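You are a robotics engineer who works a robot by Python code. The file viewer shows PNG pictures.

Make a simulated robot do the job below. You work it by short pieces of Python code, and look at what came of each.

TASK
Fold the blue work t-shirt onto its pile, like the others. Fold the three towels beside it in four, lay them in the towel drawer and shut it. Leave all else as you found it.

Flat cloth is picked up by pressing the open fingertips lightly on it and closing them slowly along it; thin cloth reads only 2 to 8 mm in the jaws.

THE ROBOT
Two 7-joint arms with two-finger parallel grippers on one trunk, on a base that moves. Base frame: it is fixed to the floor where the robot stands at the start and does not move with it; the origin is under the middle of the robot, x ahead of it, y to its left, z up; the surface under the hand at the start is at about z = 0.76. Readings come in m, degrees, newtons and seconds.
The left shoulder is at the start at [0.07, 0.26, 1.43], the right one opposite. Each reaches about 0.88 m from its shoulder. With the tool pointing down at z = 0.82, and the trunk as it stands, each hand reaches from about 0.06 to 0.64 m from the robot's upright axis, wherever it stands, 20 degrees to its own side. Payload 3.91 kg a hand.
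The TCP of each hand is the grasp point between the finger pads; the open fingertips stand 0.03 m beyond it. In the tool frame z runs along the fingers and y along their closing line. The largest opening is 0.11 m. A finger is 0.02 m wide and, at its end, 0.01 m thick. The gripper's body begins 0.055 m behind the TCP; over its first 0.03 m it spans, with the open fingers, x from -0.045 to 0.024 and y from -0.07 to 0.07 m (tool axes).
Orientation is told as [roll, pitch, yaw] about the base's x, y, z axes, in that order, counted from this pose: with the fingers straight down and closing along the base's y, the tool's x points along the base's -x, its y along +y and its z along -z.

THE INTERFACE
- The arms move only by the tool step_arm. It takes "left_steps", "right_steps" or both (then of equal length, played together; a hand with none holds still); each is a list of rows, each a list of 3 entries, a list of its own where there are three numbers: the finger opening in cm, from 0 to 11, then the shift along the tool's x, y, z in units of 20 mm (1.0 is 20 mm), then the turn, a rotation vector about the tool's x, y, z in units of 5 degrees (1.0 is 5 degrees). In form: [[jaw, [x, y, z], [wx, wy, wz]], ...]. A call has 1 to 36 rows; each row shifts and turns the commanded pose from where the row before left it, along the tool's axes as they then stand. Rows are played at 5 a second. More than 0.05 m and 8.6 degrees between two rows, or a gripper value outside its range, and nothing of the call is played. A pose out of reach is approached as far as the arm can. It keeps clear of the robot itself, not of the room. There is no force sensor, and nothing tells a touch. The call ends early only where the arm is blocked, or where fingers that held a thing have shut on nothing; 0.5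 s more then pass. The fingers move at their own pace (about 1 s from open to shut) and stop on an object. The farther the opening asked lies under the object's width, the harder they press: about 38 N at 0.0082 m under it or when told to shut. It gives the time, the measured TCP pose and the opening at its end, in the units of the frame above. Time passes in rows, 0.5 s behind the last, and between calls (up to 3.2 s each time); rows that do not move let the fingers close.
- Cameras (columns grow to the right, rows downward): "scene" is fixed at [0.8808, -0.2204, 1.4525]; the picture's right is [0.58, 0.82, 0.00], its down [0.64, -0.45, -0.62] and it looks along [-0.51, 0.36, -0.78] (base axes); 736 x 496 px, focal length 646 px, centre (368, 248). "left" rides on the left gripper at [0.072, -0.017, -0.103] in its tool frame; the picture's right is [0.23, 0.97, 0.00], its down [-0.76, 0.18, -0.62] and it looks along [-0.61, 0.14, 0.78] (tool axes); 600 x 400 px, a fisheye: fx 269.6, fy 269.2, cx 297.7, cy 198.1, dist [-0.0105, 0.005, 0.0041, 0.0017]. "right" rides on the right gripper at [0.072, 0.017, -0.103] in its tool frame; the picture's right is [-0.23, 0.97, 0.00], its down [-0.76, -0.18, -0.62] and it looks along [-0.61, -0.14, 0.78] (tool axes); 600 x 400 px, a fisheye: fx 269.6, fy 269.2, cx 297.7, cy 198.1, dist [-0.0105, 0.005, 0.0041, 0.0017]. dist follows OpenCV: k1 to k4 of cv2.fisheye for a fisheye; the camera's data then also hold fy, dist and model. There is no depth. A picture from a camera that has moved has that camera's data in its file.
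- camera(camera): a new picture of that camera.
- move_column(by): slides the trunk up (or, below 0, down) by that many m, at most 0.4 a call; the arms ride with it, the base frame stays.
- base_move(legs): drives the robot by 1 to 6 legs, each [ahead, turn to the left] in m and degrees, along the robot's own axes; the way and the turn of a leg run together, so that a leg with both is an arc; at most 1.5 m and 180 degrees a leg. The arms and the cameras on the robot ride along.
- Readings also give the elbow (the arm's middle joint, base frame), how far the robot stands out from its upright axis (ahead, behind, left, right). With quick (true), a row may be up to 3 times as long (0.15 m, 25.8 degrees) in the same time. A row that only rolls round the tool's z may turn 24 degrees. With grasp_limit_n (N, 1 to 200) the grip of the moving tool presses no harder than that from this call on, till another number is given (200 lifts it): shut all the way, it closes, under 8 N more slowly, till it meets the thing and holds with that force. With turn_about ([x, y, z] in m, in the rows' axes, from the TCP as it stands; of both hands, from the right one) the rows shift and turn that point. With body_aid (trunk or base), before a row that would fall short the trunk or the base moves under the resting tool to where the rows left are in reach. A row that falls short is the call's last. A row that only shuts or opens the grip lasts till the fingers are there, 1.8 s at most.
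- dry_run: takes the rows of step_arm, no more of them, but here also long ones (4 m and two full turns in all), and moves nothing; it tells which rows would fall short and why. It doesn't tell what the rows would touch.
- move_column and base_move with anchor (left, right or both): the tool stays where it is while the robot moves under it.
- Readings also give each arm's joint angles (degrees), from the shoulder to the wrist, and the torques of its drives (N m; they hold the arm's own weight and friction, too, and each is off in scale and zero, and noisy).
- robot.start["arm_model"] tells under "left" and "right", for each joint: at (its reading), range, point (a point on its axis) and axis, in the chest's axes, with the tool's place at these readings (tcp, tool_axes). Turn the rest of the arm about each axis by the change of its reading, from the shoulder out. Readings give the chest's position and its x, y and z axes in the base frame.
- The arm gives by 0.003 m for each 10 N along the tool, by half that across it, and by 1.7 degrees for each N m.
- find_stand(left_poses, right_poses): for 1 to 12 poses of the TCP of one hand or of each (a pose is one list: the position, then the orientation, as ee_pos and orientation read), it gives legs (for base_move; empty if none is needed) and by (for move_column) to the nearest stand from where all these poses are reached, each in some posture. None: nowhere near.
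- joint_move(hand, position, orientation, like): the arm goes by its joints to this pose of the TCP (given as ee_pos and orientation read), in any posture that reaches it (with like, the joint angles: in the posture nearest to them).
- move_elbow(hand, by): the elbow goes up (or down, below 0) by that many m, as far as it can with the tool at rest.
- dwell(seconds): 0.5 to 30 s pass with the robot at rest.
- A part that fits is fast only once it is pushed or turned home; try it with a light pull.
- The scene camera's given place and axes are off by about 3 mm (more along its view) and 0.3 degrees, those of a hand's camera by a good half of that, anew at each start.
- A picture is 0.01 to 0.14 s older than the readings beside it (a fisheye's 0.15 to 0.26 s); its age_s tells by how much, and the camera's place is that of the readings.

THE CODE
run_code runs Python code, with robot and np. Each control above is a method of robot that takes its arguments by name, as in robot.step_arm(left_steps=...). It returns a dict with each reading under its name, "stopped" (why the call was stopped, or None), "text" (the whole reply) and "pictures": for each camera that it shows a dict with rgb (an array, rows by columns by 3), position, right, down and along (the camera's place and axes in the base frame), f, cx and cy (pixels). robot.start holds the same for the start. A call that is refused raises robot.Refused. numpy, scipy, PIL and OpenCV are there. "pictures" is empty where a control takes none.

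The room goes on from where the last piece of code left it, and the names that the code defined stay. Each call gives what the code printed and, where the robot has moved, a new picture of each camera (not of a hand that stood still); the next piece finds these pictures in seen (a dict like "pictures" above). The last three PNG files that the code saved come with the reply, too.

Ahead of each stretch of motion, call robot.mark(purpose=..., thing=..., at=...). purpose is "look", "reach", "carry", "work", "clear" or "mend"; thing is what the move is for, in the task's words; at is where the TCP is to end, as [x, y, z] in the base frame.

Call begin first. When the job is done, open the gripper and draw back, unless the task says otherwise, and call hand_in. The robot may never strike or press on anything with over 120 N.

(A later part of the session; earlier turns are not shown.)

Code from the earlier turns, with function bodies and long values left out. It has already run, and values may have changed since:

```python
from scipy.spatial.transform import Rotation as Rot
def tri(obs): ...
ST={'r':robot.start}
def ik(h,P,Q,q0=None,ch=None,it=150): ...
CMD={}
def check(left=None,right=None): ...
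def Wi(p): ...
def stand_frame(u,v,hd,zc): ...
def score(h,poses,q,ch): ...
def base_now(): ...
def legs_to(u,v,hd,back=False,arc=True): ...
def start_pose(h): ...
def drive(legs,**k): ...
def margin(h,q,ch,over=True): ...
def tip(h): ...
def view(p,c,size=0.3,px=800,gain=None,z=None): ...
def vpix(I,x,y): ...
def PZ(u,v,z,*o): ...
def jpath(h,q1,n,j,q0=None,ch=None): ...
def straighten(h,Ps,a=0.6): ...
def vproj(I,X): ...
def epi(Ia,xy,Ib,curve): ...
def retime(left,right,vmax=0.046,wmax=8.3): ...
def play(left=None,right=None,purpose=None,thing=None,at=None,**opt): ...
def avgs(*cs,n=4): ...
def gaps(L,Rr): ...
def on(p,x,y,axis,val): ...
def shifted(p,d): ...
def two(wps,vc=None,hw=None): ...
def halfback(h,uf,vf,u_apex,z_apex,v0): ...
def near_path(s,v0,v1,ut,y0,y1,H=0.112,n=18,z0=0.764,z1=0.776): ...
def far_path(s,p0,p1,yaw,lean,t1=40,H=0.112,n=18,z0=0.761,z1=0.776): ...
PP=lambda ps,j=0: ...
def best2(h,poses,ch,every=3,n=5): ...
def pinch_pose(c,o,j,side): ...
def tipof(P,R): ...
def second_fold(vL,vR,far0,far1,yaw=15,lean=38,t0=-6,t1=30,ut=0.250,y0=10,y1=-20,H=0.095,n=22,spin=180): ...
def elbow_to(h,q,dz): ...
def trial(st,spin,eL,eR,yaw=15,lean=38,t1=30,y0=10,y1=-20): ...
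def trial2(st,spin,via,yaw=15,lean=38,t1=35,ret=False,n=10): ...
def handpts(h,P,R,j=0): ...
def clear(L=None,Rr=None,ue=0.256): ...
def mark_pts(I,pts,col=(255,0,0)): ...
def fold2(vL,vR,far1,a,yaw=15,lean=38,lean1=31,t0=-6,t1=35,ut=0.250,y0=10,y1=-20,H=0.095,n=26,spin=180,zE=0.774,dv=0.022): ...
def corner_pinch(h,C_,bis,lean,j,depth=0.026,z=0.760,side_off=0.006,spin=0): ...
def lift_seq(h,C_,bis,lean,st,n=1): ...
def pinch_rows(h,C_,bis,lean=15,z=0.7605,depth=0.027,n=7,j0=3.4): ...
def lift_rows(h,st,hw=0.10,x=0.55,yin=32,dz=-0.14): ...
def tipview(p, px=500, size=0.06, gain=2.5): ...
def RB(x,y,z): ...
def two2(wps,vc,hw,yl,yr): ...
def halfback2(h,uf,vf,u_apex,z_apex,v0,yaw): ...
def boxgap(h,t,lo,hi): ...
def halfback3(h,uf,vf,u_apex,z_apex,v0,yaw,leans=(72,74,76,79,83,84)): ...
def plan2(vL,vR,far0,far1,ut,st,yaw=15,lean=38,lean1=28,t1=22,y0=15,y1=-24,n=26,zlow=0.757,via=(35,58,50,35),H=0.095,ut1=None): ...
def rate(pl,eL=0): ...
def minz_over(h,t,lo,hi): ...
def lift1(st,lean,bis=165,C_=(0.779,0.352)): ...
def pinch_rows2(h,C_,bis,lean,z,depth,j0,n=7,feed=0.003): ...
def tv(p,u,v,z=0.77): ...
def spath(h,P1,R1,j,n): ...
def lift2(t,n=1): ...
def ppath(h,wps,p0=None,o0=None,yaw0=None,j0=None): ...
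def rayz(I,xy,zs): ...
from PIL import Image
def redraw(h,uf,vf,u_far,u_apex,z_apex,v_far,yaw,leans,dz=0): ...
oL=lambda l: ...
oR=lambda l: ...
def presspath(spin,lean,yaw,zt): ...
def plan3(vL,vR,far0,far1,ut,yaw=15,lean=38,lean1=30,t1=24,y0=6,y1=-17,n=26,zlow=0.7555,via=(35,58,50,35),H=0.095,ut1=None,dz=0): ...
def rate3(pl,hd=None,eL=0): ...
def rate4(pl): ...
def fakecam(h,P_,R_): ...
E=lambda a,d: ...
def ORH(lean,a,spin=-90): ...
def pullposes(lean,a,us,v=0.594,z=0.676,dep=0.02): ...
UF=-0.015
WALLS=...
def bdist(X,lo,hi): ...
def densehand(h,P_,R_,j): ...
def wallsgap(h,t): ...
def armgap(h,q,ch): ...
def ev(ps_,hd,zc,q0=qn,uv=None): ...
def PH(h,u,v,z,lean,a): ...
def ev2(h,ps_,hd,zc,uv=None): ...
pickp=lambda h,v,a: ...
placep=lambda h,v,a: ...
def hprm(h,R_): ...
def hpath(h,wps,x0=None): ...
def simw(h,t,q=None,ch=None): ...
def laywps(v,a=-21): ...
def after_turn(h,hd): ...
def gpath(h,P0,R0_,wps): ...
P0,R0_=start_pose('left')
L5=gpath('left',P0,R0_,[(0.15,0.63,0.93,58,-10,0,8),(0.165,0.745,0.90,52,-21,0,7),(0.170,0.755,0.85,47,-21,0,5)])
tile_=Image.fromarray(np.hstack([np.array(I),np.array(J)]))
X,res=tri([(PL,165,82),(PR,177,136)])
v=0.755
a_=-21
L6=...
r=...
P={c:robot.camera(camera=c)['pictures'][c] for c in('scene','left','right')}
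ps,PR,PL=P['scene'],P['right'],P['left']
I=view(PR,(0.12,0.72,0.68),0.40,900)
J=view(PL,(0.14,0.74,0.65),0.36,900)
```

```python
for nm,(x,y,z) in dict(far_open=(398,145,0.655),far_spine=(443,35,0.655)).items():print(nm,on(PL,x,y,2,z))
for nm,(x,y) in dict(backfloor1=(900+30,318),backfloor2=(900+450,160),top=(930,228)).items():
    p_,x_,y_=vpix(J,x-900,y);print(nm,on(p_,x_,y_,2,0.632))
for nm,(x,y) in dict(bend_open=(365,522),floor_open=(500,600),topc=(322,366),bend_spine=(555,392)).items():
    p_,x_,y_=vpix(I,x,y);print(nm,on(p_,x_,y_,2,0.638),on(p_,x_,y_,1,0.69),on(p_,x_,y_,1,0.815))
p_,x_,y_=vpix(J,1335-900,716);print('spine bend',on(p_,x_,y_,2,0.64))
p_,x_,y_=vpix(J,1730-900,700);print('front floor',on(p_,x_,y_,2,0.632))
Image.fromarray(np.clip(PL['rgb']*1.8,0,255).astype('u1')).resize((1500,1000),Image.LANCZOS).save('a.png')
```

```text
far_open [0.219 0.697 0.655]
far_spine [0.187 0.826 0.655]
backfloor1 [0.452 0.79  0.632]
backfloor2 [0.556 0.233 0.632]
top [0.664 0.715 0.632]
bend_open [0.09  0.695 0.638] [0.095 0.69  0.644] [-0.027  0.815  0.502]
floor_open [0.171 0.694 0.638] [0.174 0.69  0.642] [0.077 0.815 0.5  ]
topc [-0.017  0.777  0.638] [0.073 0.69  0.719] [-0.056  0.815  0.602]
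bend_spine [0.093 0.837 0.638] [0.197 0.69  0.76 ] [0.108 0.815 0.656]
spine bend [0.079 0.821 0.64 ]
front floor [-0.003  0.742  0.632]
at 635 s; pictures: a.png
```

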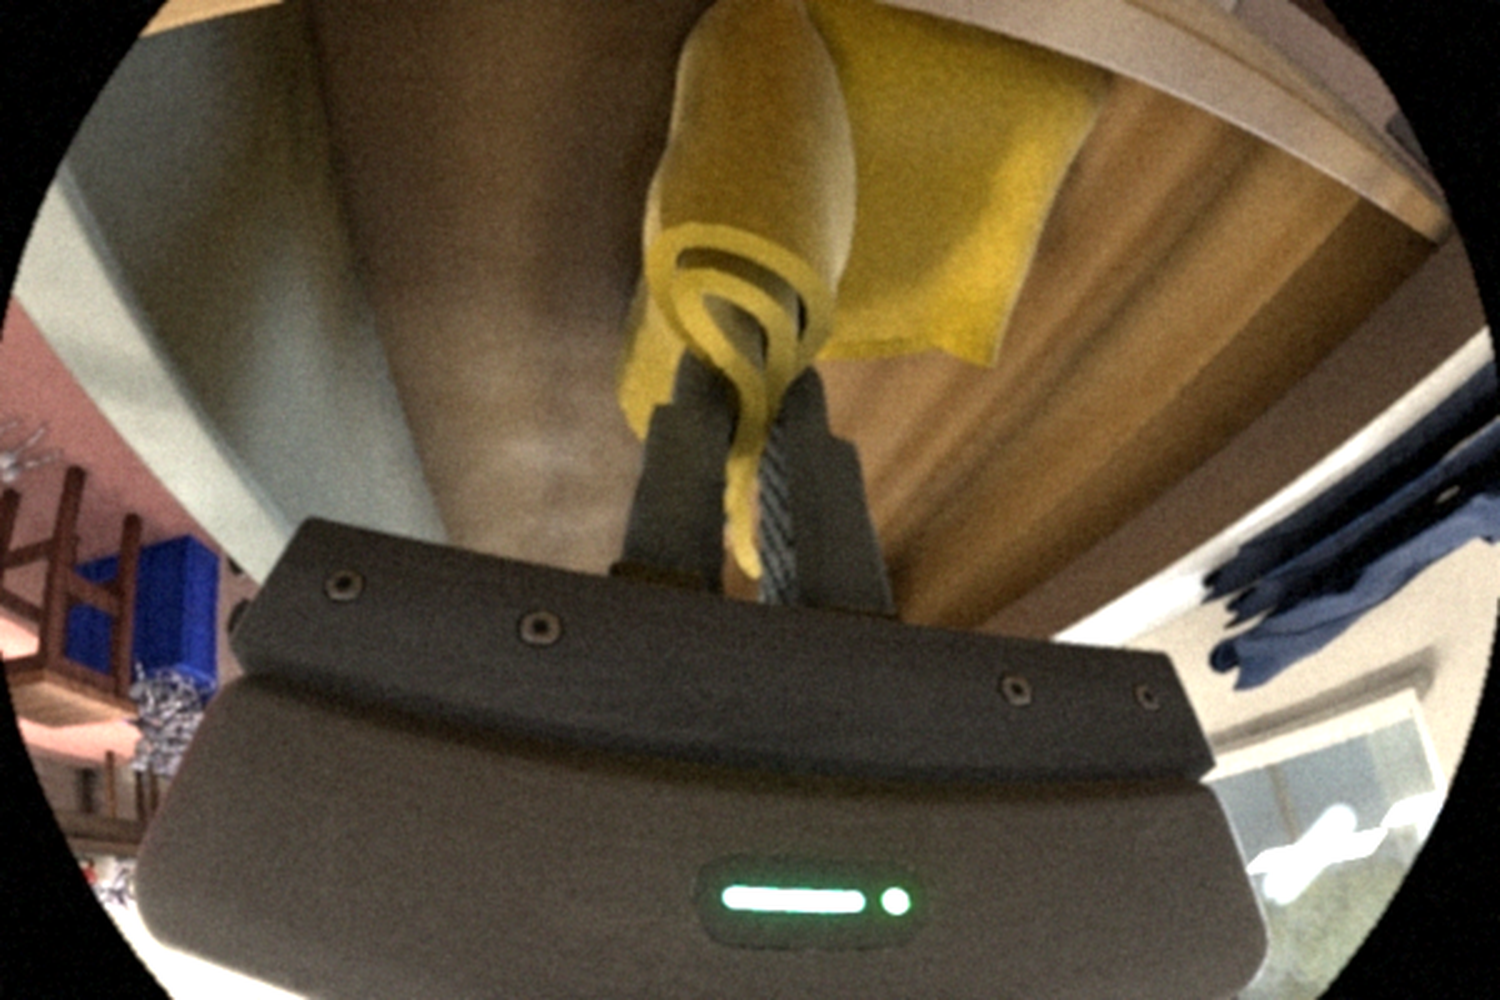

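```python
WALLS[0]=([UF-0.017,0.304,0.62],[UF+0.004,0.88,0.731])
L7=hpath('left',[(0.104,0.753,0.686,25,a_,0,4),(0.130,0.751,0.673,31,a_,0,5)])
simw('left',L7)
if check(L7,None): r=play(L7,None,purpose='carry',thing='yellow towel')
P={c:robot.camera(camera=c)['pictures'][c] for c in('scene','left','right')}
ps,PR,PL=P['scene'],P['right'],P['left']
I=view(PR,(0.12,0.72,0.68),0.40,900)
Image.fromarray(np.hstack([np.array(I),np.array(Image.fromarray(np.clip(PL['rgb'][:300,150:450]*1.8,0,255).astype('u1')).resize((900,900),Image.LANCZOS))])).save('a.png')
```

```text
left 35.0 j4@8/9 wall 0.064 arm 0.058 body 0.008 w2@8 finger 0.0288 w4@8 [ 38.  39. -74.  47. -35.  21. -37.]
{'left_steps': (9, np.float64(0.0066), np.float64(1.3))}
every row is in reach
left err mm [-0.3  0.3  0.1]
left [0.1708, 0.7515, 0.6971] [32.4, -17.9, -105.4] w 0.0091 q [38.3, 39.2, -74.6, 46.7, -35.7, 21.1, -37.5] elb [-0.093, 0.755, 1.08]
t 637.4 stopped None base [-0.1314, 0.2086, 25.4] chest [-0.1346, 0.2092, 1.3197]
at 637 s; pictures: scene, left, a.png
```

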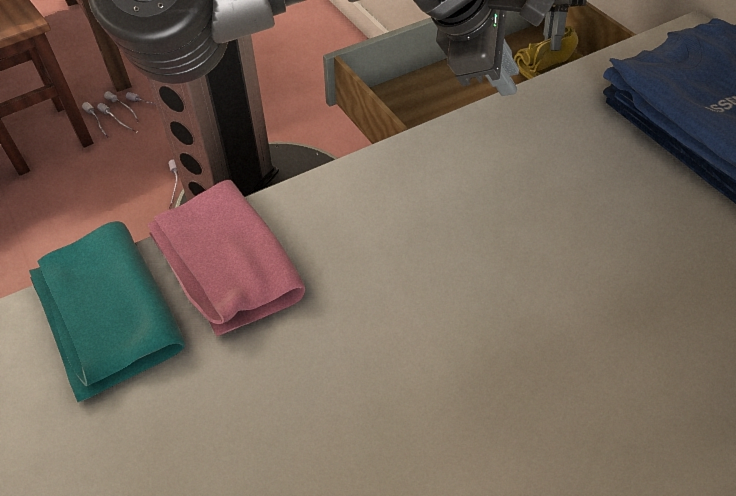

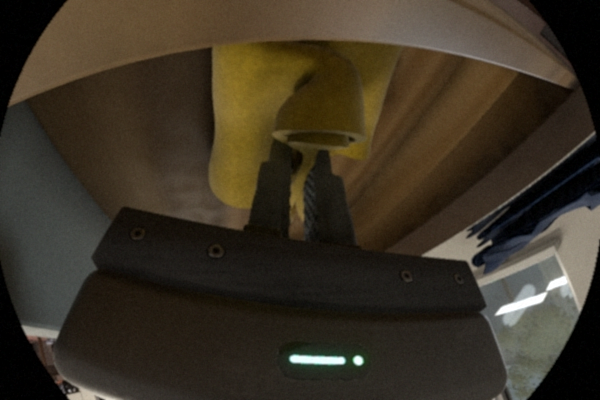

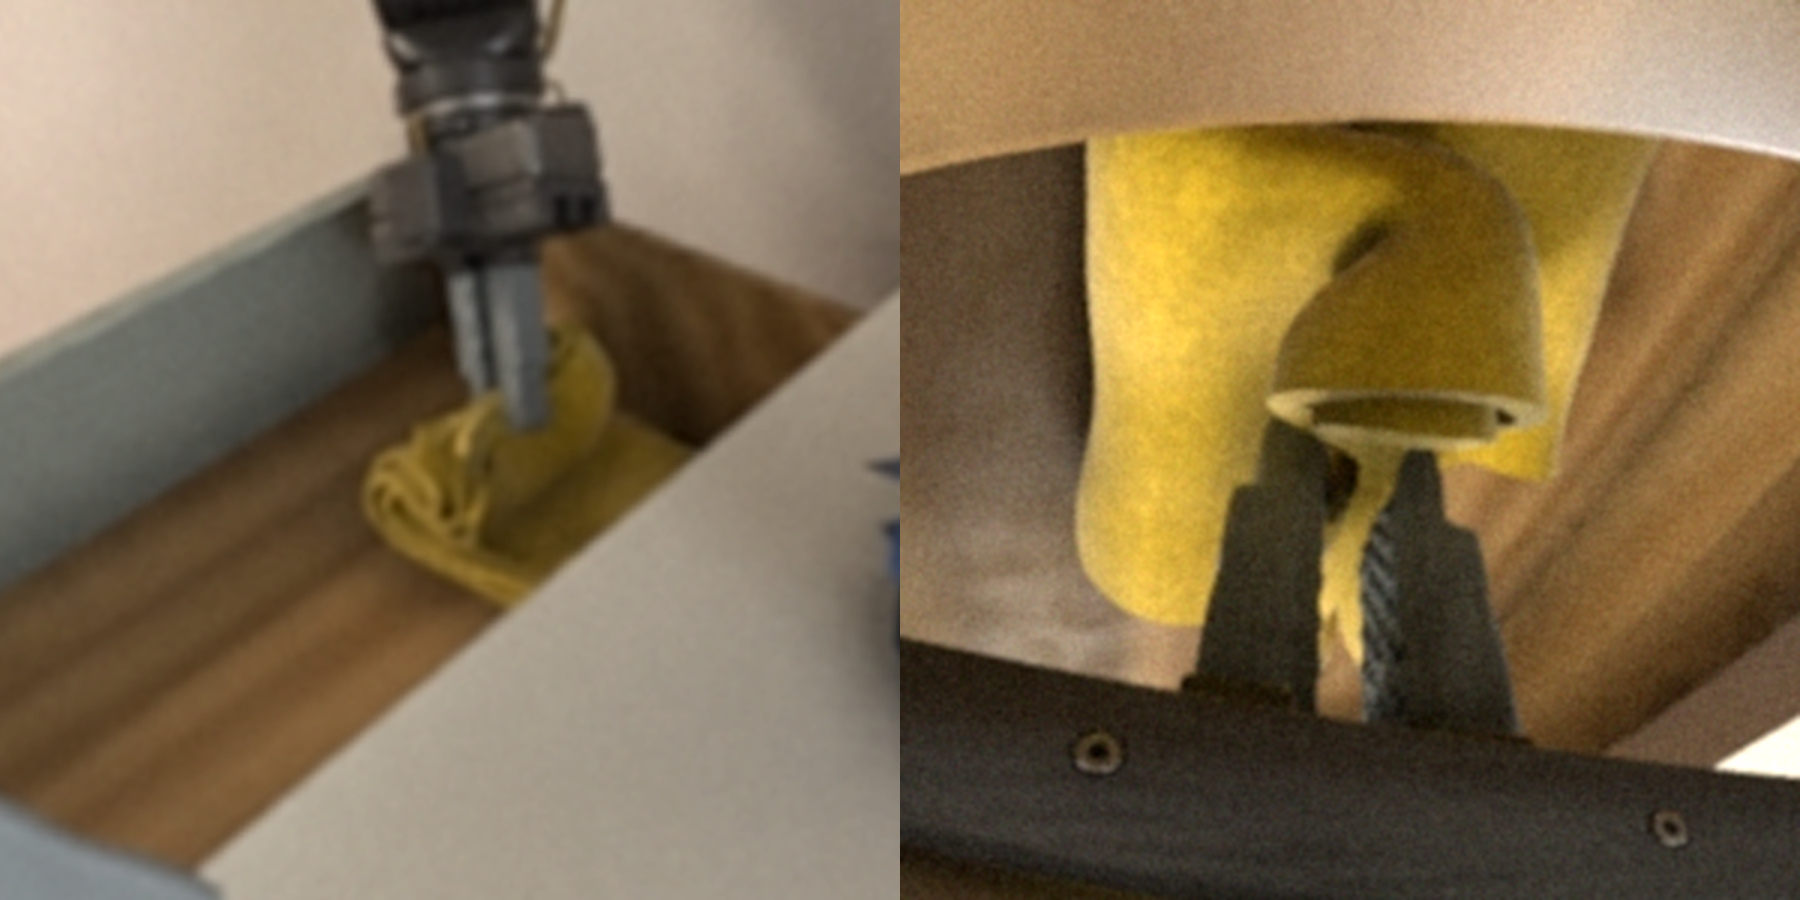

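```python
print('far corner before',on(PL,150+(1553-900)/3,478/3,2,0.652),'U bend',on(PL,150+(1080-900)/3,540/3,2,0.65))
robot.mark(purpose='mend',thing='yellow towel',at=[float(x) for x in PH('left',0.165,0.748,0.657,29,a_)[0]])
e0=tip('left')[2]-0.673
for z in(0.661,0.656,0.652,0.648):
    L8=hpath('left',[(0.132,0.748,z,29,a_,0,3 if z>0.66 else 1)]);print(wallsgap('left',L8))
    r=play(L8,None);e=tip('left')[2]-z-e0;print(z,'give',round(e,4))
    if e>0.0012 or r['stopped']:break
zp=z
if e>0.0008:
    L8=hpath('left',[(0.154,0.748,zp,29,a_,0,5)]);r=play(L8,None)
P={c:robot.camera(camera=c)['pictures'][c] for c in('scene','left','right')}
ps,PR,PL=P['scene'],P['right'],P['left']
I=view(PR,(0.12,0.72,0.68),0.40,900)
Image.fromarray(np.hstack([np.array(I),np.array(Image.fromarray(np.clip(PL['rgb'][:300,150:450]*1.8,0,255).astype('u1')).resize((900,900),Image.LANCZOS))])).save('a.png')
```

```text
far corner before [0.235 0.682 0.652] U bend [0.084 0.714 0.65 ]
body 0.000 w2@2 finger 0.0170 w4@2
left err mm [0.2 0.1 2.7]
left [0.1739, 0.7481, 0.6882] [30.9, -18.2, -105.0] w 0.0091 q [39.3, 36.7, -76.2, 42.5, -36.4, 22.1, -37.7] elb [-0.078, 0.746, 1.076]
t 638.3 stopped None base [-0.1314, 0.2086, 25.4] chest [-0.1351, 0.2085, 1.3198]
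0.661 give 0.0027
left err mm [-1.   1.2  2.5]
left [0.1946, 0.7476, 0.688] [30.7, -18.2, -105.0] w 0.0091 q [42.0, 32.8, -78.5, 35.9, -37.2, 24.6, -38.0] elb [-0.051, 0.734, 1.076]
t 639.7 stopped None base [-0.1314, 0.2086, 25.4] chest [-0.1352, 0.2084, 1.3197]
at 640 s; pictures: scene, left, a.png
```

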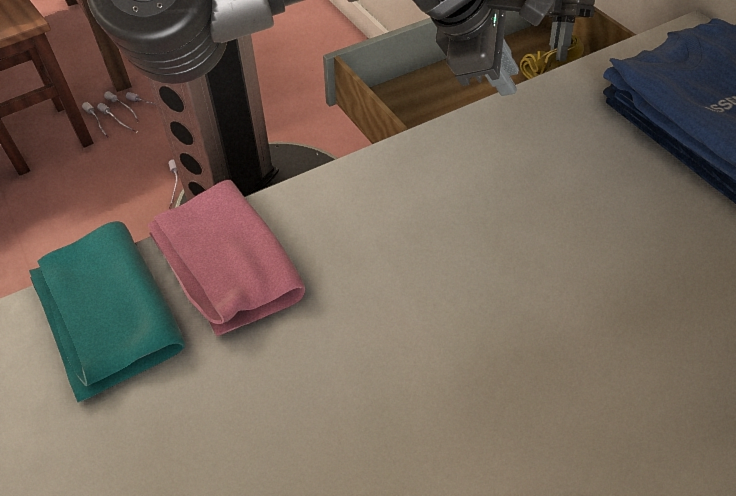

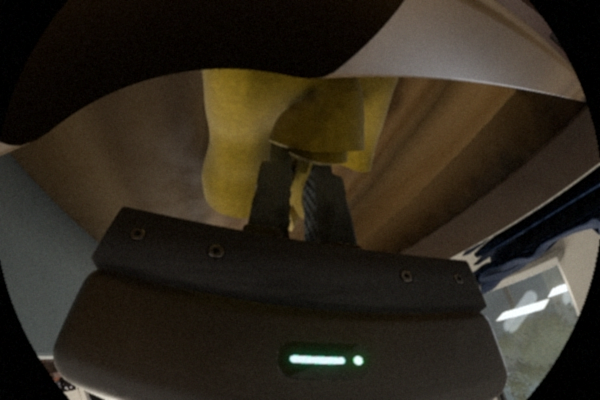

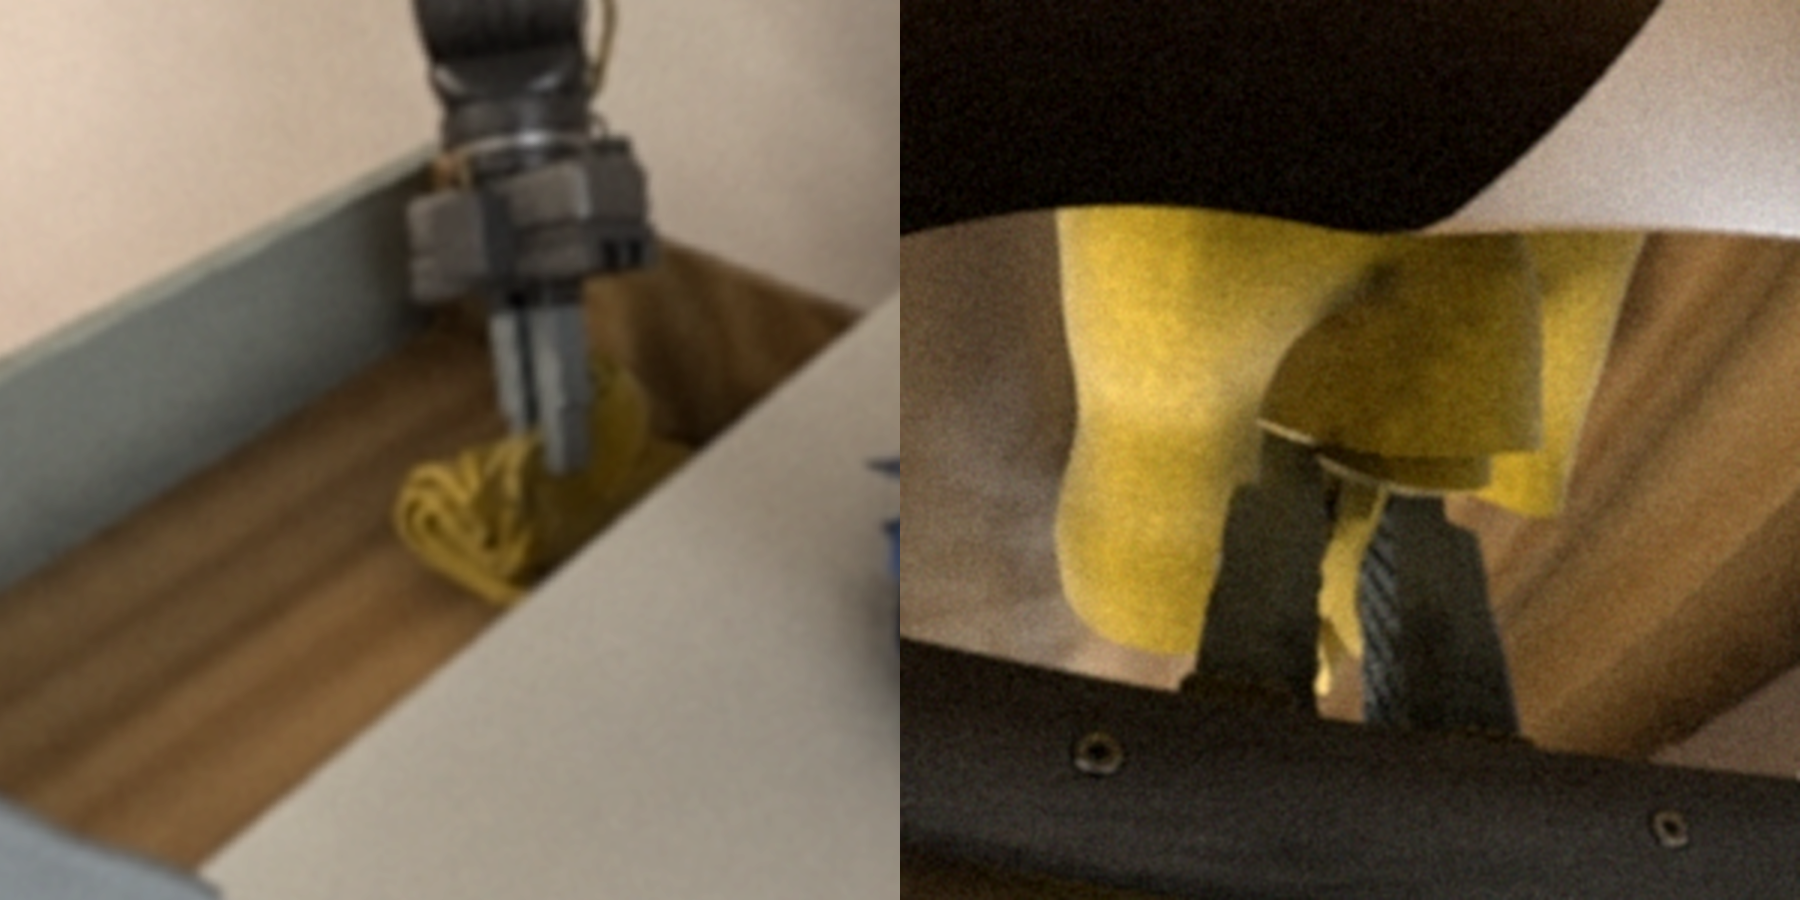

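```python
print('far corner now',on(PL,150+(1560-900)/3,515/3,2,0.652),'U bend',on(PL,150+(1058-900)/3,560/3,2,0.65))
print('cam',Wi(PL['position']).round(4),'tip',tip('left'))
Pc,Rc=CMD['left'];Rm=ST['r']['left_orientation'];print(Rm,ST['r']['left_joint torques'])
CM=CMD.pop('left');Pm,Rm_=start_pose('left');CMD['left']=CM
print('rot err tool axes',np.degrees(Rot.from_matrix(Rc.T@Rm_).as_rotvec()).round(2))
X,nb=densehand('left',Pc,Rc,0.9);d=bdist(X,*WALLS[2]);i=np.argsort(d)[:4];print(X[i].round(3),d[i].round(4),i,nb)
for x,y in((400,75),(500,87),(580,100)):print(on(PL,x,y,2,0.728))
```

```text
far corner now [0.254 0.678 0.652] U bend [0.1   0.719 0.65 ]
cam [0.0919 0.8652 0.7415] tip [0.1529 0.7491 0.6635]
[30.7, -18.2, -105.0] [17.01, 5.68, 2.19, 1.65, 0.57, 0.02, -0.05]
rot err tool axes [ 0.08 -0.07  0.24]
[[0.098 0.858 0.727]
 [0.069 0.865 0.734]
 [0.033 0.821 0.735]
 [0.092 0.886 0.738]] [0.     0.0048 0.0179 0.0181] [246 245 207 243] 321
[0.111 0.855 0.728]
[0.136 0.854 0.728]
[0.264 0.854 0.728]
at 640 s; pictures: none, as the robot has not moved
```

```python
WALLS[2]=([UF,0.854,0.62],[0.30,0.869,0.728])
La=hpath('left',[(0.169,0.748,0.6615,29,a_,0,4),(0.169,0.748,0.668,29,a_,0,1),(0.150,0.750,0.700,26,a_,0,4),(0.110,0.752,0.712,22,a_,0,4),(0.070,0.753,0.695,19,a_,0,5)])
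simw('left',La[5:])
Lb=hpath('left',[(0.070,0.753,0.695,19,a_,3.2,3),(0.064,0.757,0.725,18,a_,3.2,3),(0.06,0.755,0.775,20,a_,3.2,4)],[0.070,0.753,0.695,19,a_]);print(wallsgap('left',Lb))
if check(La+Lb,None):
    r=play(La,None,purpose='carry',thing='yellow towel')
    PR=robot.camera(camera='right')['pictures']['right'];I0=view(PR,(0.12,0.72,0.68),0.40,900);I0.save('b.png')
```

```text
left 25.6 j4@0/13 wall 0.063 arm 0.069 body 0.008 w0@12 finger 0.0322 w4@0 [ 39.  47. -75.  60. -46.  12. -30.]
body 0.008 w0@0 finger 0.0329 w0@0
{'left_steps': (28, np.float64(0.0135), np.float64(1.1))}
every row is in reach
left err mm [ 0.1  0.2 -0.8]
left [0.1168, 0.7574, 0.7207] [20.2, -19.7, -101.4] w 0.0091 q [39.2, 47.0, -74.6, 60.4, -45.5, 11.3, -30.1] elb [-0.125, 0.785, 1.108]
t 643.8 stopped None base [-0.1314, 0.2086, 25.4] chest [-0.1346, 0.2096, 1.3197]
at 644 s; pictures: scene, left, b.png
```

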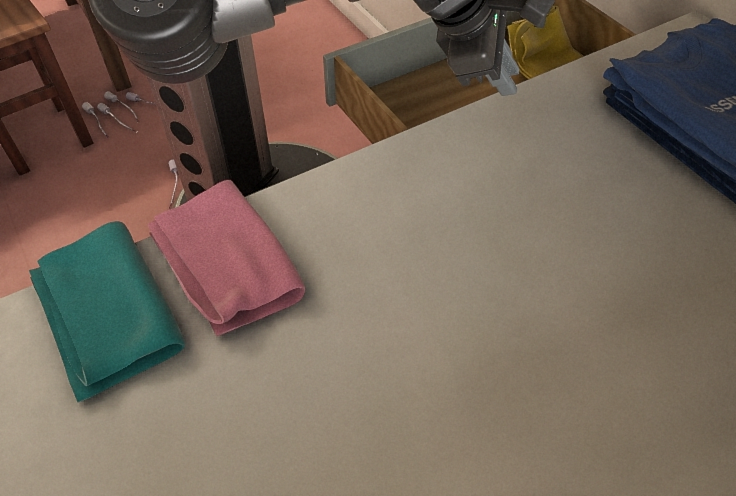

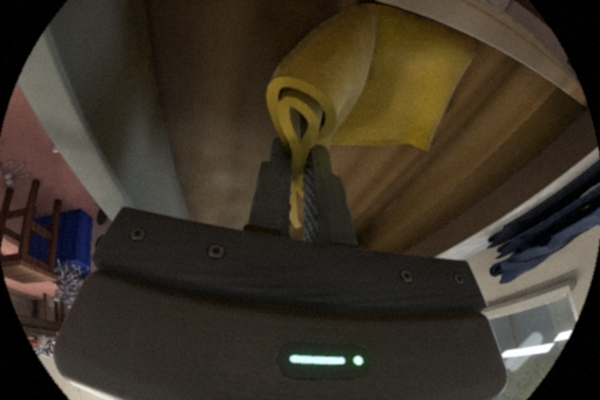

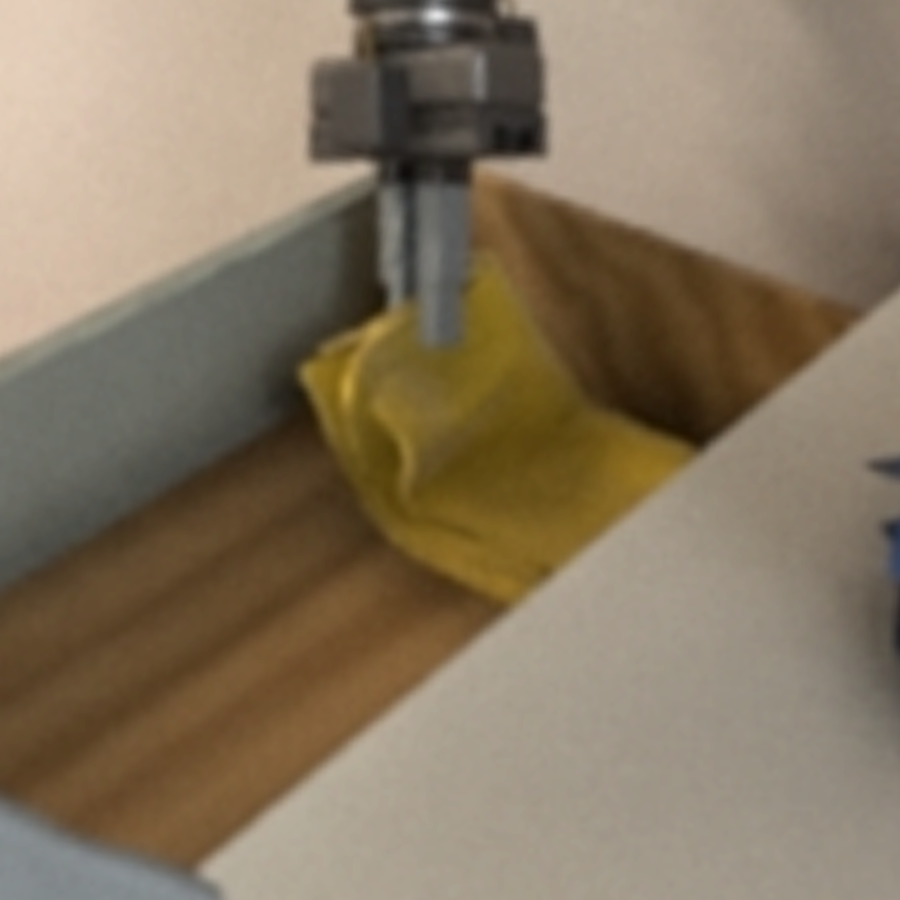

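```python
r=play(Lb,None,purpose='clear',thing='yellow towel')
P={c:robot.camera(camera=c)['pictures'][c] for c in('scene','left','right')}
ps,PR,PL=P['scene'],P['right'],P['left']
I=view(PR,(0.12,0.72,0.68),0.40,900)
Image.fromarray(np.hstack([np.array(I),np.array(Image.fromarray(np.clip(PL['rgb'][:300,180:480]*1.8,0,255).astype('u1')).resize((900,900),Image.LANCZOS))])).save('a.png')
```

```text
left err mm [-0.2  0.5 -0. ]
left [0.1062, 0.7605, 0.8013] [21.3, -19.5, -101.7] w 0.0319 q [40.4, 57.7, -69.9, 79.9, -49.9, 6.6, -22.1] elb [-0.171, 0.816, 1.154]
t 646.7 stopped None base [-0.1314, 0.2086, 25.4] chest [-0.1347, 0.2093, 1.3197]
at 647 s; pictures: scene, left, a.png
```

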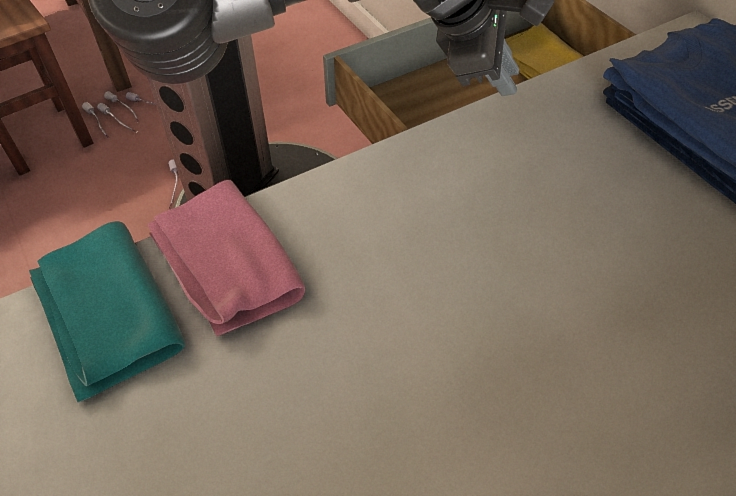

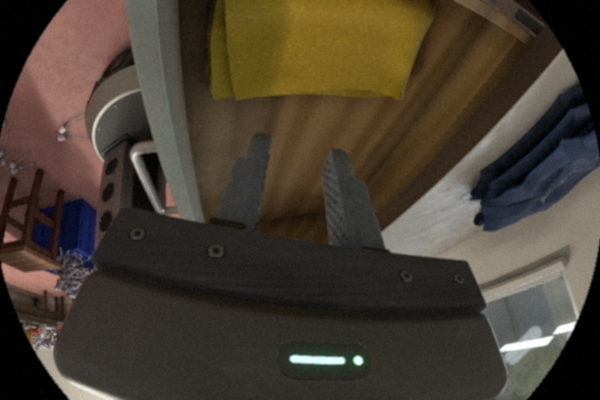

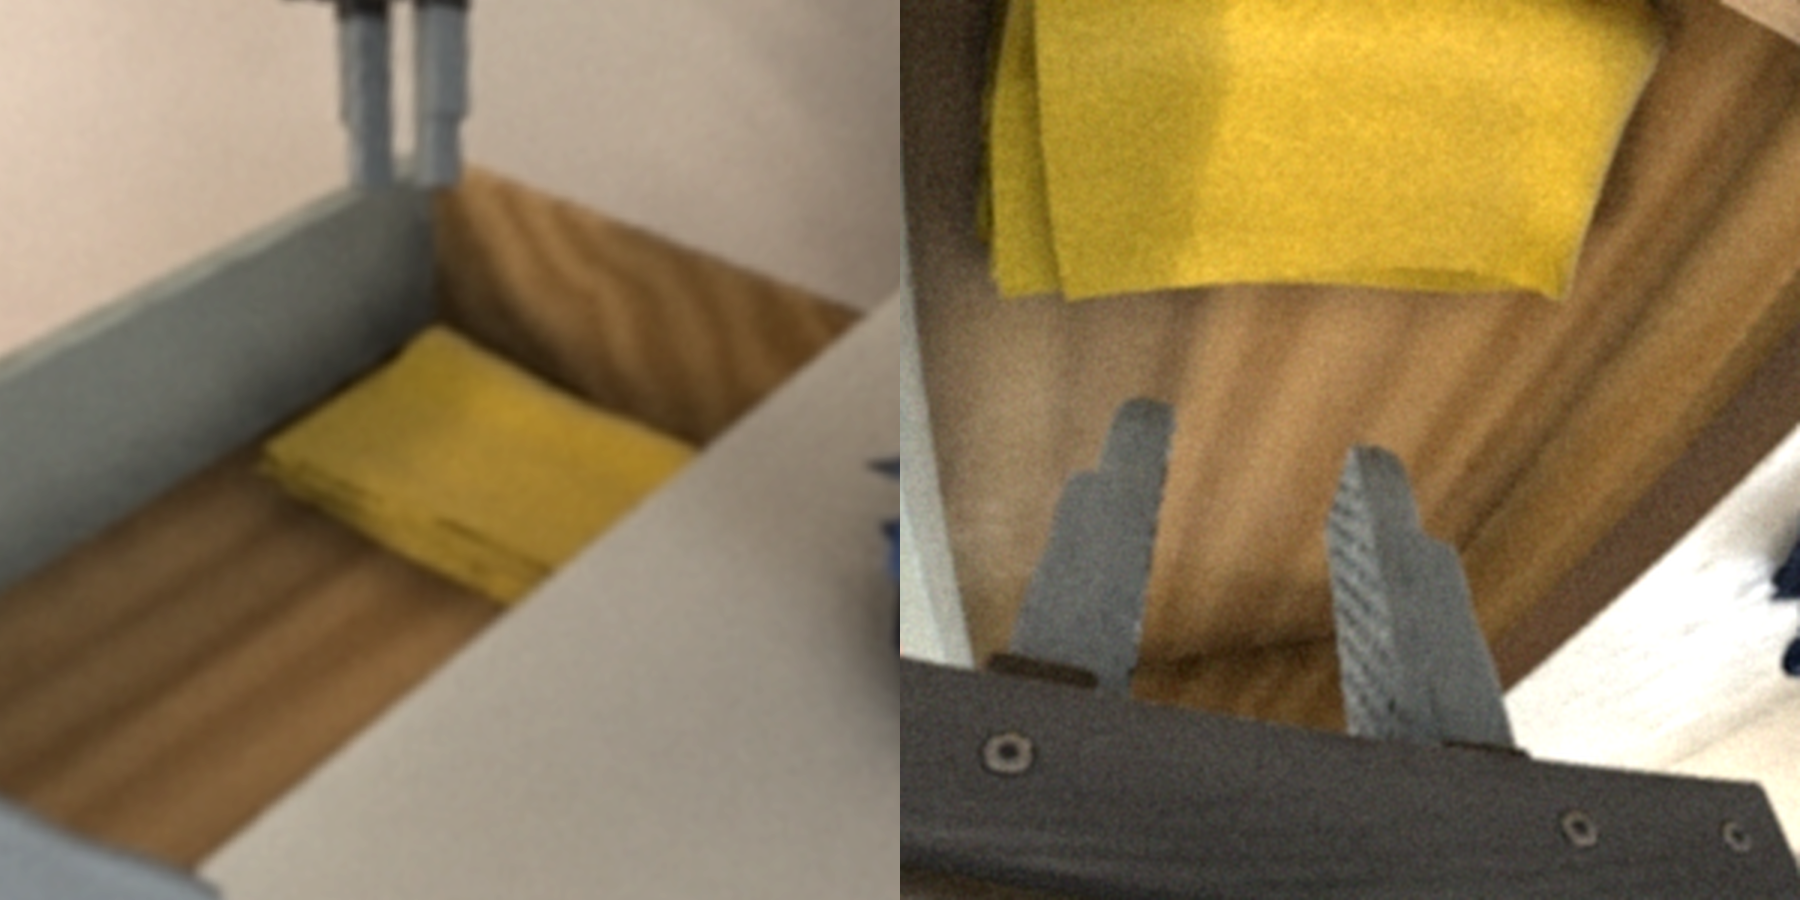

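```python
for nm,(x,y) in dict(nearopen=(213,98),nearopen_top=(235,99),faropen=(401,98),farspine=(433,15)).items():print(nm,on(PL,x,y,2,0.648))
UF2=-0.075
pickp=lambda h,v,a:[(*PH(h,u,v+dv,z,l,a),0) for u,dv,z,l in((0.195,0.02,0.768,85),(0.25,0,0.768,85),(0.25,0.01,0.84,77),(0.24,0.12,0.93,67))]
placep=lambda h,v,a:[(*PH(h,u,v,z,l,a),0) for u,z,l in((0.17,0.91,55),(0.20,0.82,32),(0.12,0.78,31),(0.06,0.73,27),(0.04,0.695,25))]
for vb in(-0.03,-0.07):
 for zc in(1.22,1.28):
  print('base v',vb,'chest',zc);uv=(-0.15,vb)
  for nm,v,hds in(('pink',-0.04,(10,0,-10)),('teal',-0.2,(-10,-20,-30))):
    for a in(-10,-22):print(' ',nm,a,[f'{hd}: '+ev2('left',pickp('left',v,a),hd,zc,uv) for hd in hds])
  for v in(0.42,0.59):
    for a in(-10,-22):print('  place',v,a,[f'{hd}: '+ev2('left',placep('left',v,a),hd,zc,uv) for hd in(0,15,30,45)])
```

```text
nearopen [0.02  0.695 0.648]
nearopen_top [0.043 0.692 0.648]
faropen [0.25  0.698 0.648]
farspine [0.227 0.819 0.648]
base v -0.03 chest 1.22
  pink -10 ['10: 1j4@3 w0.66 a0.12', '0: -8reach@3 w0.66 a0.10', '-10: -12reach@3 w0.65 a0.09']
  pink -22 ['10: 1j4@3 w0.57 a0.08', '0: -9reach@3 w0.60 a0.07', '-10: -13reach@3 w0.60 a0.06']
  teal -10 ['-10: -5elbcol@3 w0.70 a0.16', '-20: -8elbcol@3 w0.72 a0.16', '-30: -14elbcol@3 w0.75 a0.16']
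  teal -22 ['-10: 5j4@3 w0.70 a0.13', '-20: -7reach@3 w0.72 a0.13', '-30: -9reach@3 w0.74 a0.13']
  place 0.42 -10 ['0: 4j4@0 w0.30 a0.10', '15: 8j4@0 w0.30 a0.10', '30: 16j4@0 w0.33 a0.10', '45: 28j4@0 w0.36 a0.10']
  place 0.42 -22 ['0: 12j4@0 w0.30 a0.09', '15: 16j4@0 w0.30 a0.09', '30: 24j4@0 w0.33 a0.09', '45: 29j5@1 w0.36 a0.09']
  place 0.59 -10 ['0: 35j4@0 w0.28 a0.10', '15: 35j4@0 w0.27 a0.10', '30: 29j5@1 w0.27 a0.10', '45: 27j5@1 w0.27 a0.10']
  place 0.59 -22 ['0: 37j5@0 w0.24 a0.09', '15: 38j5@1 w0.23 a0.09', '30: 25j5@1 w0.23 a0.09', '45: 23j4@1 w0.23 a0.09']
base v -0.03 chest 1.28
  pink -10 ['10: 11j4@3 w0.63 a0.16', '0: 5j4@3 w0.62 a0.15', '-10: 1j4@3 w0.61 a0.14']
  pink -22 ['10: 10j4@3 w0.52 a0.12', '0: 5j4@3 w0.51 a0.11', '-10: 1j4@3 w0.51 a0.11']
  teal -10 ['-10: -6reach@1 w0.70 a0.16', '-20: -4j2@1 w0.72 a0.16', '-30: -3elbcol@0 w0.74 a0.16']
  teal -22 ['-10: 4elbcol@0 w0.69 a0.13', '-20: 5elbcol@0 w0.69 a0.13', '-30: 3elbcol@0 w0.68 a0.14']
  place 0.42 -10 ['0: 12j4@0 w0.30 a0.10', '15: 15j4@0 w0.30 a0.10', '30: 23j4@0 w0.35 a0.10', '45: 35j5@1 w0.38 a0.10']
  place 0.42 -22 ['0: 20j4@0 w0.30 a0.09', '15: 23j4@0 w0.30 a0.09', '30: 31j4@0 w0.34 a0.09', '45: 34j5@1 w0.37 a0.09']
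  place 0.59 -10 ['0: 33j5@0 w0.28 a0.10', '15: 42j4@0 w0.27 a0.10', '30: 36j5@1 w0.27 a0.10', '45: 34j5@1 w0.27 a0.10']
  place 0.59 -22 ['0: 32j5@0 w0.24 a0.09', '15: 46j5@1 w0.24 a0.09', '30: 32j5@1 w0.23 a0.09', '45: 8j4@1 w0.24 a0.09']
base v -0.07 chest 1.22
  pink -10 ['10: -6reach@3 w0.66 a0.11', '0: -10reach@3 w0.66 a0.11', '-10: -14reach@3 w0.66 a0.09']
  pink -22 ['10: -6reach@3 w0.56 a0.09', '0: -10reach@3 w0.60 a0.07', '-10: -14reach@3 w0.60 a0.07']
  teal -10 ['-10: -3elbcol@3 w0.74 a0.16', '-20: -6reach@3 w0.76 a0.16', '-30: -9reach@3 w0.79 a0.16']
  teal -22 ['-10: -6elbcol@3 w0.73 a0.13', '-20: -9reach@3 w0.75 a0.13', '-30: -12reach@3 w0.75 a0.13']
  place 0.42 -10 ['0: 10j4@0 w0.34 a0.10', '15: 13j4@0 w0.34 a0.10', '30: 22j4@0 w0.37 a0.10', '45: 28j5@1 w0.40 a0.10']
  place 0.42 -22 ['0: 20j4@0 w0.34 a0.09', '15: 22j4@0 w0.34 a0.09', '30: 30j4@0 w0.36 a0.09', '45: 28j5@1 w0.38 a0.09']
  place 0.59 -10 ['0: 36j5@0 w0.28 a0.10', '15: 42j5@1 w0.28 a0.10', '30: 28j5@1 w0.27 a0.10', '45: 27j5@1 w0.28 a0.10']
  place 0.59 -22 ['0: 34j5@0 w0.24 a0.09', '15: 33j5@1 w0.24 a0.09', '30: 23j5@1 w0.24 a0.09', '45: 5j4@1 w0.24 a0.09']
base v -0.07 chest 1.28
  pink -10 ['10: 8j4@3 w0.62 a0.16', '0: 3j4@3 w0.60 a0.15', '-10: -6reach@3 w0.67 a0.14']
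  pink -22 ['10: 9j4@3 w0.51 a0.12', '0: 4j4@3 w0.50 a0.12', '-10: 1j4@3 w0.51 a0.12']
  teal -10 ['-10: 1j5@0 w0.73 a0.16', '-20: 1elbcol@0 w0.75 a0.16', '-30: -2elbcol@0 w0.75 a0.16']
  teal -22 ['-10: 10j4@3 w0.69 a0.13', '-20: 5j4@3 w0.69 a0.15', '-30: 1j4@3 w0.68 a0.15']
  place 0.42 -10 ['0: 18j4@0 w0.34 a0.10', '15: 20j4@0 w0.34 a0.10', '30: 28j4@0 w0.38 a0.10', '45: 34j5@1 w0.41 a0.10']
  place 0.42 -22 ['0: 27j4@0 w0.34 a0.09', '15: 28j4@0 w0.34 a0.09', '30: 37j4@0 w0.37 a0.09', '45: 33j5@1 w0.38 a0.09']
  place 0.59 -10 ['0: 32j5@0 w0.28 a0.10', '15: 50j4@0 w0.28 a0.10', '30: 35j5@1 w0.28 a0.10', '45: 19j4@1 w0.28 a0.10']
  place 0.59 -22 ['0: 28j5@0 w0.24 a0.09', '15: 43j5@1 w0.24 a0.09', '30: 27j4@4 w0.24 a0.09', '45: -6reach@1 w0.24 a0.09']
at 647 s; pictures: none, as the robot has not moved
```

```python
def carry(vp,vs,a,x0=None):
    vm=lambda f:vp+(vs-vp)*f
    return hpath('left',[(0.25,vp+0.002,0.815,80,a,0,4),(0.262,vp+0.035,0.885,73,a,0,6),(0.262,vp+0.14,0.925,69,a,0,7),(0.21,vm(0.6),0.935,66,a,0,9),(0.175,vs-0.05,0.925,58,a,0,8),(0.18,vs,0.87,45,a,0,6),(0.203,vs,0.835,34,a,0,4),(0.203,vs,0.817,32,a,0,3)],x0 if x0 is not None else [0.25,vp,0.767,85,a])
for vb,hd,zc in((-0.09,0,1.30),(-0.09,5,1.30),(-0.11,0,1.29),(-0.11,5,1.29),(-0.11,8,1.30)):
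    ch=stand_frame(-0.15,vb,hd,zc);print(vb,hd,zc)
    for vp,vs in((-0.04,0.59),(-0.2,0.425)):
        pre=[(*PH('left',0.198,vp+0.02,0.768,85,-21),6),(*PH('left',0.25,vp,0.768,85,-21),6)]
        q0=ik('left',*pre[0][:2],q0=[-12,0,-62,70,43,21,-79],ch=ch)[0]
        m,k,i,o=score('left',pre+carry(vp,vs,-21)[1::2]+[(*PH('left',0.04,vs,0.695,25,-21),0)],q0,ch);print('  ',vp,round(m,1),k,i,o[1][0].round(),o[-2][0].round(),margin('left',o[1][0],ch))
N1=hpath('left',[(0.05,0.67,0.775,14,-17,3.2,5),(0.035,0.62,0.735,9,-15,3.2,4),(0.03,0.615,0.705,8,-15,3.2,3),(-0.044,0.615,0.705,8,-15,3.2,9)])
simw('left',N1[:12]);simw('left',N1)
```

```text
-0.09 0 1.3
   -0.04 10.5 j4 11 [ -9.  14. -59.  84.  40.  14. -74.] [ -8.  83. -42.  66. -12.  39. -10.] (np.float64(30.1), 'j2')
   -0.2 5.1 j4 13 [ -6.  -8. -60.  64.  42.  18. -81.] [-24.  87. -34. 102.  -1.   7.  -2.] (np.float64(6.178292045665756), 'elbcol')
-0.09 5 1.3
   -0.04 12.3 j4 11 [ -7.  13. -61.  82.  37.  13. -75.] [ 14.  77. -49.  63. -32.  35. -23.] (np.float64(29.0), 'j2')
   -0.2 6.0 elbcol 0 [ -5. -10. -63.  61.  39.  18. -81.] [ -5.  80. -39. 100. -17.   6.  -7.] (np.float64(5.999332426538101), 'elbcol')
-0.11 0 1.29
   -0.04 9.3 j4 10 [-10.  17. -59.  88.  40.  12. -74.] [ -3.  83. -45.  62. -14.  42. -11.] (np.float64(31.816247081222777), 'wrcol')
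   -0.2 3.8 j4 13 [ -7.  -4. -61.  70.  42.  15. -82.] [-28.  90. -32. 100.   2.  11.  -0.] (np.float64(9.297084807555118), 'elbcol')
-0.11 5 1.29
   -0.04 11.3 j4 10 [ -7.  16. -61.  86.  36.  12. -74.] [ 21.  77. -53.  57. -36.  39. -26.] (np.float64(32.3), 'j2')
   -0.2 5.6 j4 13 [ -6.  -6. -64.  68.  39.  15. -82.] [ -6.  82. -37.  99. -18.   9.  -7.] (np.float64(8.947226045153172), 'elbcol')
-0.11 8 1.3
   -0.04 14.4 j4 10 [ -5.  15. -62.  83.  34.  13. -74.] [ 33.  72. -62.  52. -41.  38. -30.] (np.float64(30.7), 'j2')
   -0.2 8.3 elbcol 1 [ -5.  -7. -64.  64.  37.  17. -81.] [  5.  77. -42.  96. -26.   8. -10.] (np.float64(8.33992533880275), 'elbcol')
left 30.5 j5@6/12 wall 0.075 arm 0.123 body 0.042 w0@11 finger 0.0054 w0@11 [ 33.  48. -75.  94. -50. -21.  -5.]
left 30.5 j5@6/21 wall 0.075 arm 0.122 body 0.042 w0@11 finger 0.0000 w0@13 [ 26.  56. -76. 101. -43. -22.  -8.]
at 647 s; pictures: none, as the robot has not moved
```

```python
N1=hpath('left',[(0.05,0.68,0.775,14,-17,0.6,4),(0.028,0.625,0.735,8,-13,0.6,4),(0.014,0.62,0.706,6,-12,0.6,4)])
N2=[(*N1[-1][:2],j) for j in(2,3.5,5,6.5,8,9.5,11,11)]
simw('left',N1)
if check(N1+N2,None):
    r=play(N1+N2,None,purpose='work',thing='towel drawer')
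P={c:robot.camera(camera=c)['pictures'][c] for c in('scene','left','right')}
ps=P['scene'];Image.fromarray(ps['rgb'][0:160,280:650]).resize((1480,640),Image.LANCZOS).save('a.png')
```

```text
left 30.0 j5@6/12 wall 0.076 arm 0.127 body 0.049 w0@11 finger 0.0033 w0@11 [ 33.  49. -76.  96. -52. -25.  -2.]
{'left_steps': (20, np.float64(0.0214), np.float64(2.1))}
every row is in reach
left err mm [10.  -0.6  3.7]
left [0.0668, 0.6232, 0.7389] [6.4, -11.8, -95.8] w 0.1075 q [34.4, 48.4, -76.4, 95.8, -52.0, -24.4, -1.5] elb [-0.148, 0.781, 1.099]
t 652.2 stopped None base [-0.1313, 0.2087, 25.4] chest [-0.1327, 0.2085, 1.3207]
at 652 s; pictures: scene, left, a.png
```

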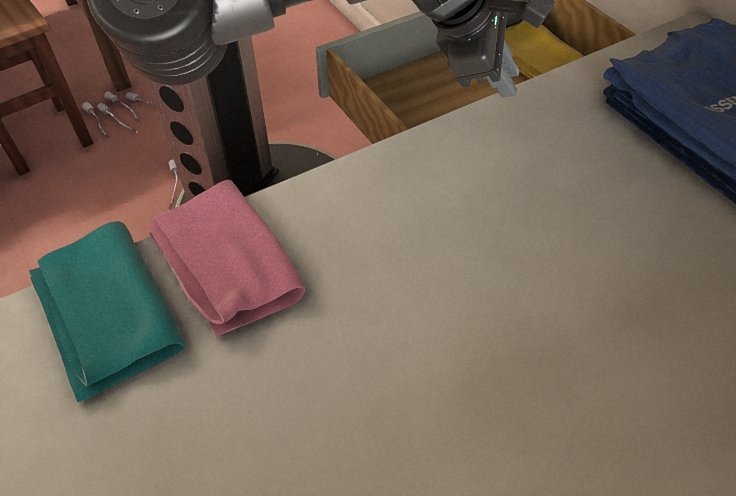

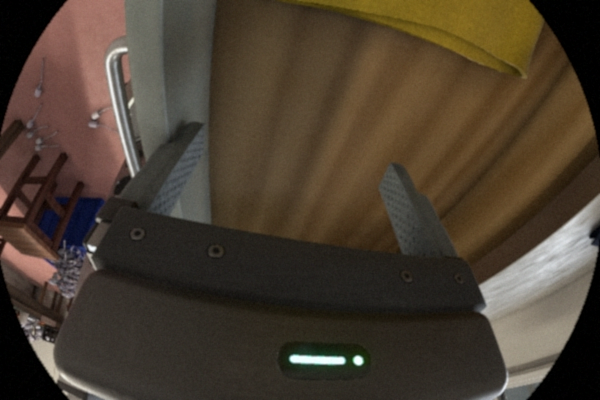

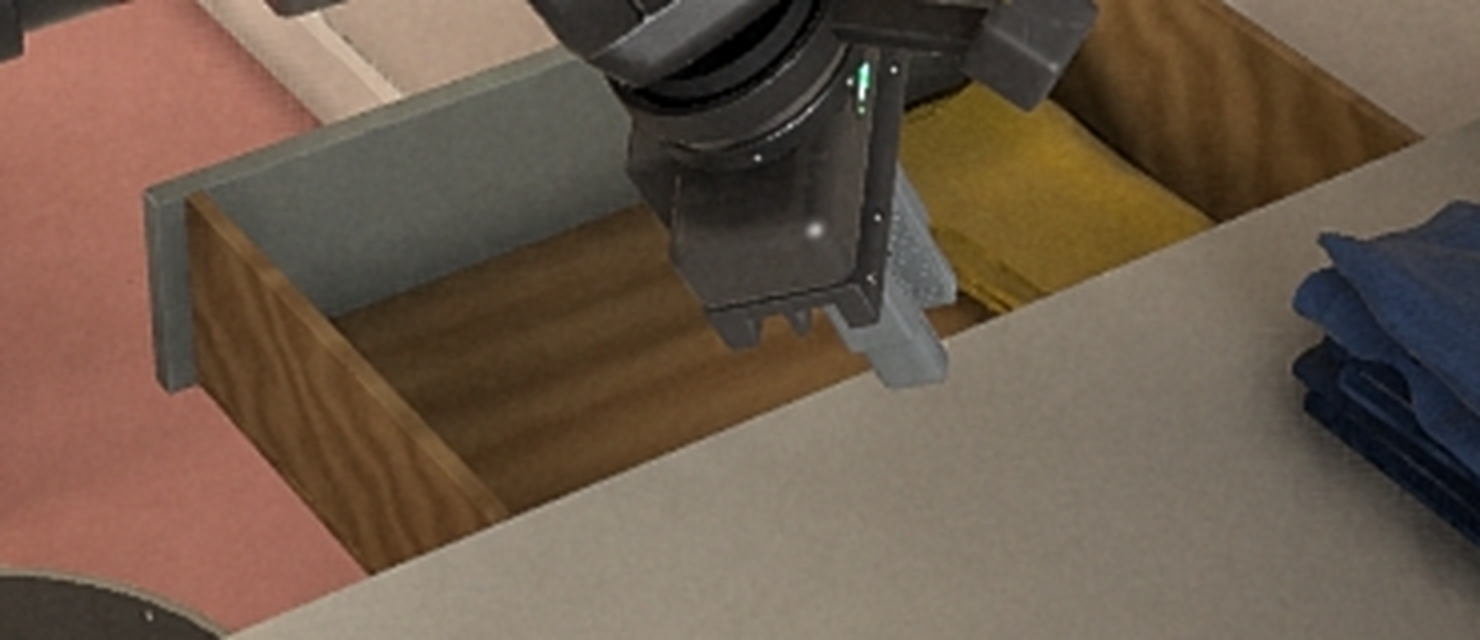

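```python
print(on(ps,280+146/4,190/4,2,0.73),on(ps,280+187/4,197/4,2,0.728))
T1=hpath('left',[(0.022,0.62,0.712,6,-12,7,2),(0.028,0.615,0.765,12,-11,6.5,4),(0.075,0.53,0.835,45,-3,6.5,7),(0.115,0.44,0.865,76,3,6.5,7)])
UF=-0.047
WALLS[0]=([UF-0.017,0.304,0.62],[UF+0.002,0.885,0.731]);WALLS[1]=([UF,0.316,0.62],[0.30,0.332,0.729]);WALLS[2]=([UF,0.854,0.62],[0.30,0.869,0.728]);WALLS[3]=([UF-0.06,0.515,0.668],[UF-0.017,0.672,0.684]);WALLS[4]=([UF,0.316,0.62],[0.3,0.87,0.633])
q1=simw('left',T1)
ch=stand_frame(-0.15,-0.11,7,1.32)
for vp,vs in((-0.04,0.59),(-0.2,0.425)):
    pre=[(*PH('left',0.198,vp+0.02,0.768,85,-21),6),(*PH('left',0.25,vp,0.768,85,-21),6)]
    q0=ik('left',*pre[0][:2],q0=q1,ch=ch)[0]
    m,k,i,o=score('left',pre+carry(vp,vs,-21)[1::2]+[(*PH('left',0.04,vs,0.695,25,-21),0)],q0,ch);print('  ',vp,round(m,1),k,i,o[1][0].round(),o[-2][0].round(),o[-1][0].round())
print(legs_to(-0.15,-0.11,7,back=True,arc=False))
```

```text
[-0.059  0.305  0.73 ] [-0.047  0.321  0.728]
left 16.7 j4@12/20 wall 0.124 arm 0.128 body 0.047 w0@0 finger 0.0100 w0@0 [-11.  30. -69. 115.  45.  -9. -86.]
   -0.04 17.4 j4 10 [ -3.  14. -67.  76.  41.  15. -68.] [ 33.  72. -70.  51. -31.  41. -24.] [ 12.  61. -71.  30. -17.  54. -26.]
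   -0.2 7.5 j2 1 [ -2.  -8. -67.  56.  42.  20. -74.] [  9.  77. -50.  93. -20.   9. -10.] [ -8.  71. -58.  81.  -4.  16. -17.]
[[0.0, 60.21], [-0.3082, 0.0], [0.0, -82.56]]
at 652 s; pictures: none, as the robot has not moved
```

```python
if check(T1,None):
    r=play(T1,None,purpose='clear',thing='towel drawer')
    if not r['stopped']:
        robot.mark(purpose='reach',thing='pink towel',at=[float(x) for x in PH('left',0.25,-0.04,0.768,85,-21)[0]])
        r=drive(legs_to(-0.15,-0.11,7,back=True,arc=False))
print(base_now(),tip('left'),hprm('left',start_pose('left')[1]),tip('right'))
```

```text
{'left_steps': (20, np.float64(0.019), np.float64(5.7))}
every row is in reach
left err mm [ 0.4  0.2 -0. ]
left [0.1182, 0.4312, 0.8722] [76.2, 0.8, -91.4] w 0.0646 q [-10.6, 30.3, -68.9, 115.0, 44.4, -9.2, -85.6] elb [-0.299, 0.602, 0.983]
t 656.7 stopped None base [-0.1314, 0.2086, 25.4] chest [-0.1345, 0.2092, 1.3202]
legs [[0.0, 60.52], [-0.3088, 0.0], [0.0, -82.9]] -> base(table frame) [-0.153 -0.107  6.745  1.32 ] stopped None
(np.float64(-0.153488299199152), np.float64(-0.10682809559732678), np.float64(6.744804379813096), np.float64(1.3202)) [0.1833 0.0134 0.8645] (np.float64(75.27367792251559), np.float64(-19.1024443565951)) [ 0.4279 -0.1848  0.9415]
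at 665 s; pictures: scene, right, left
```

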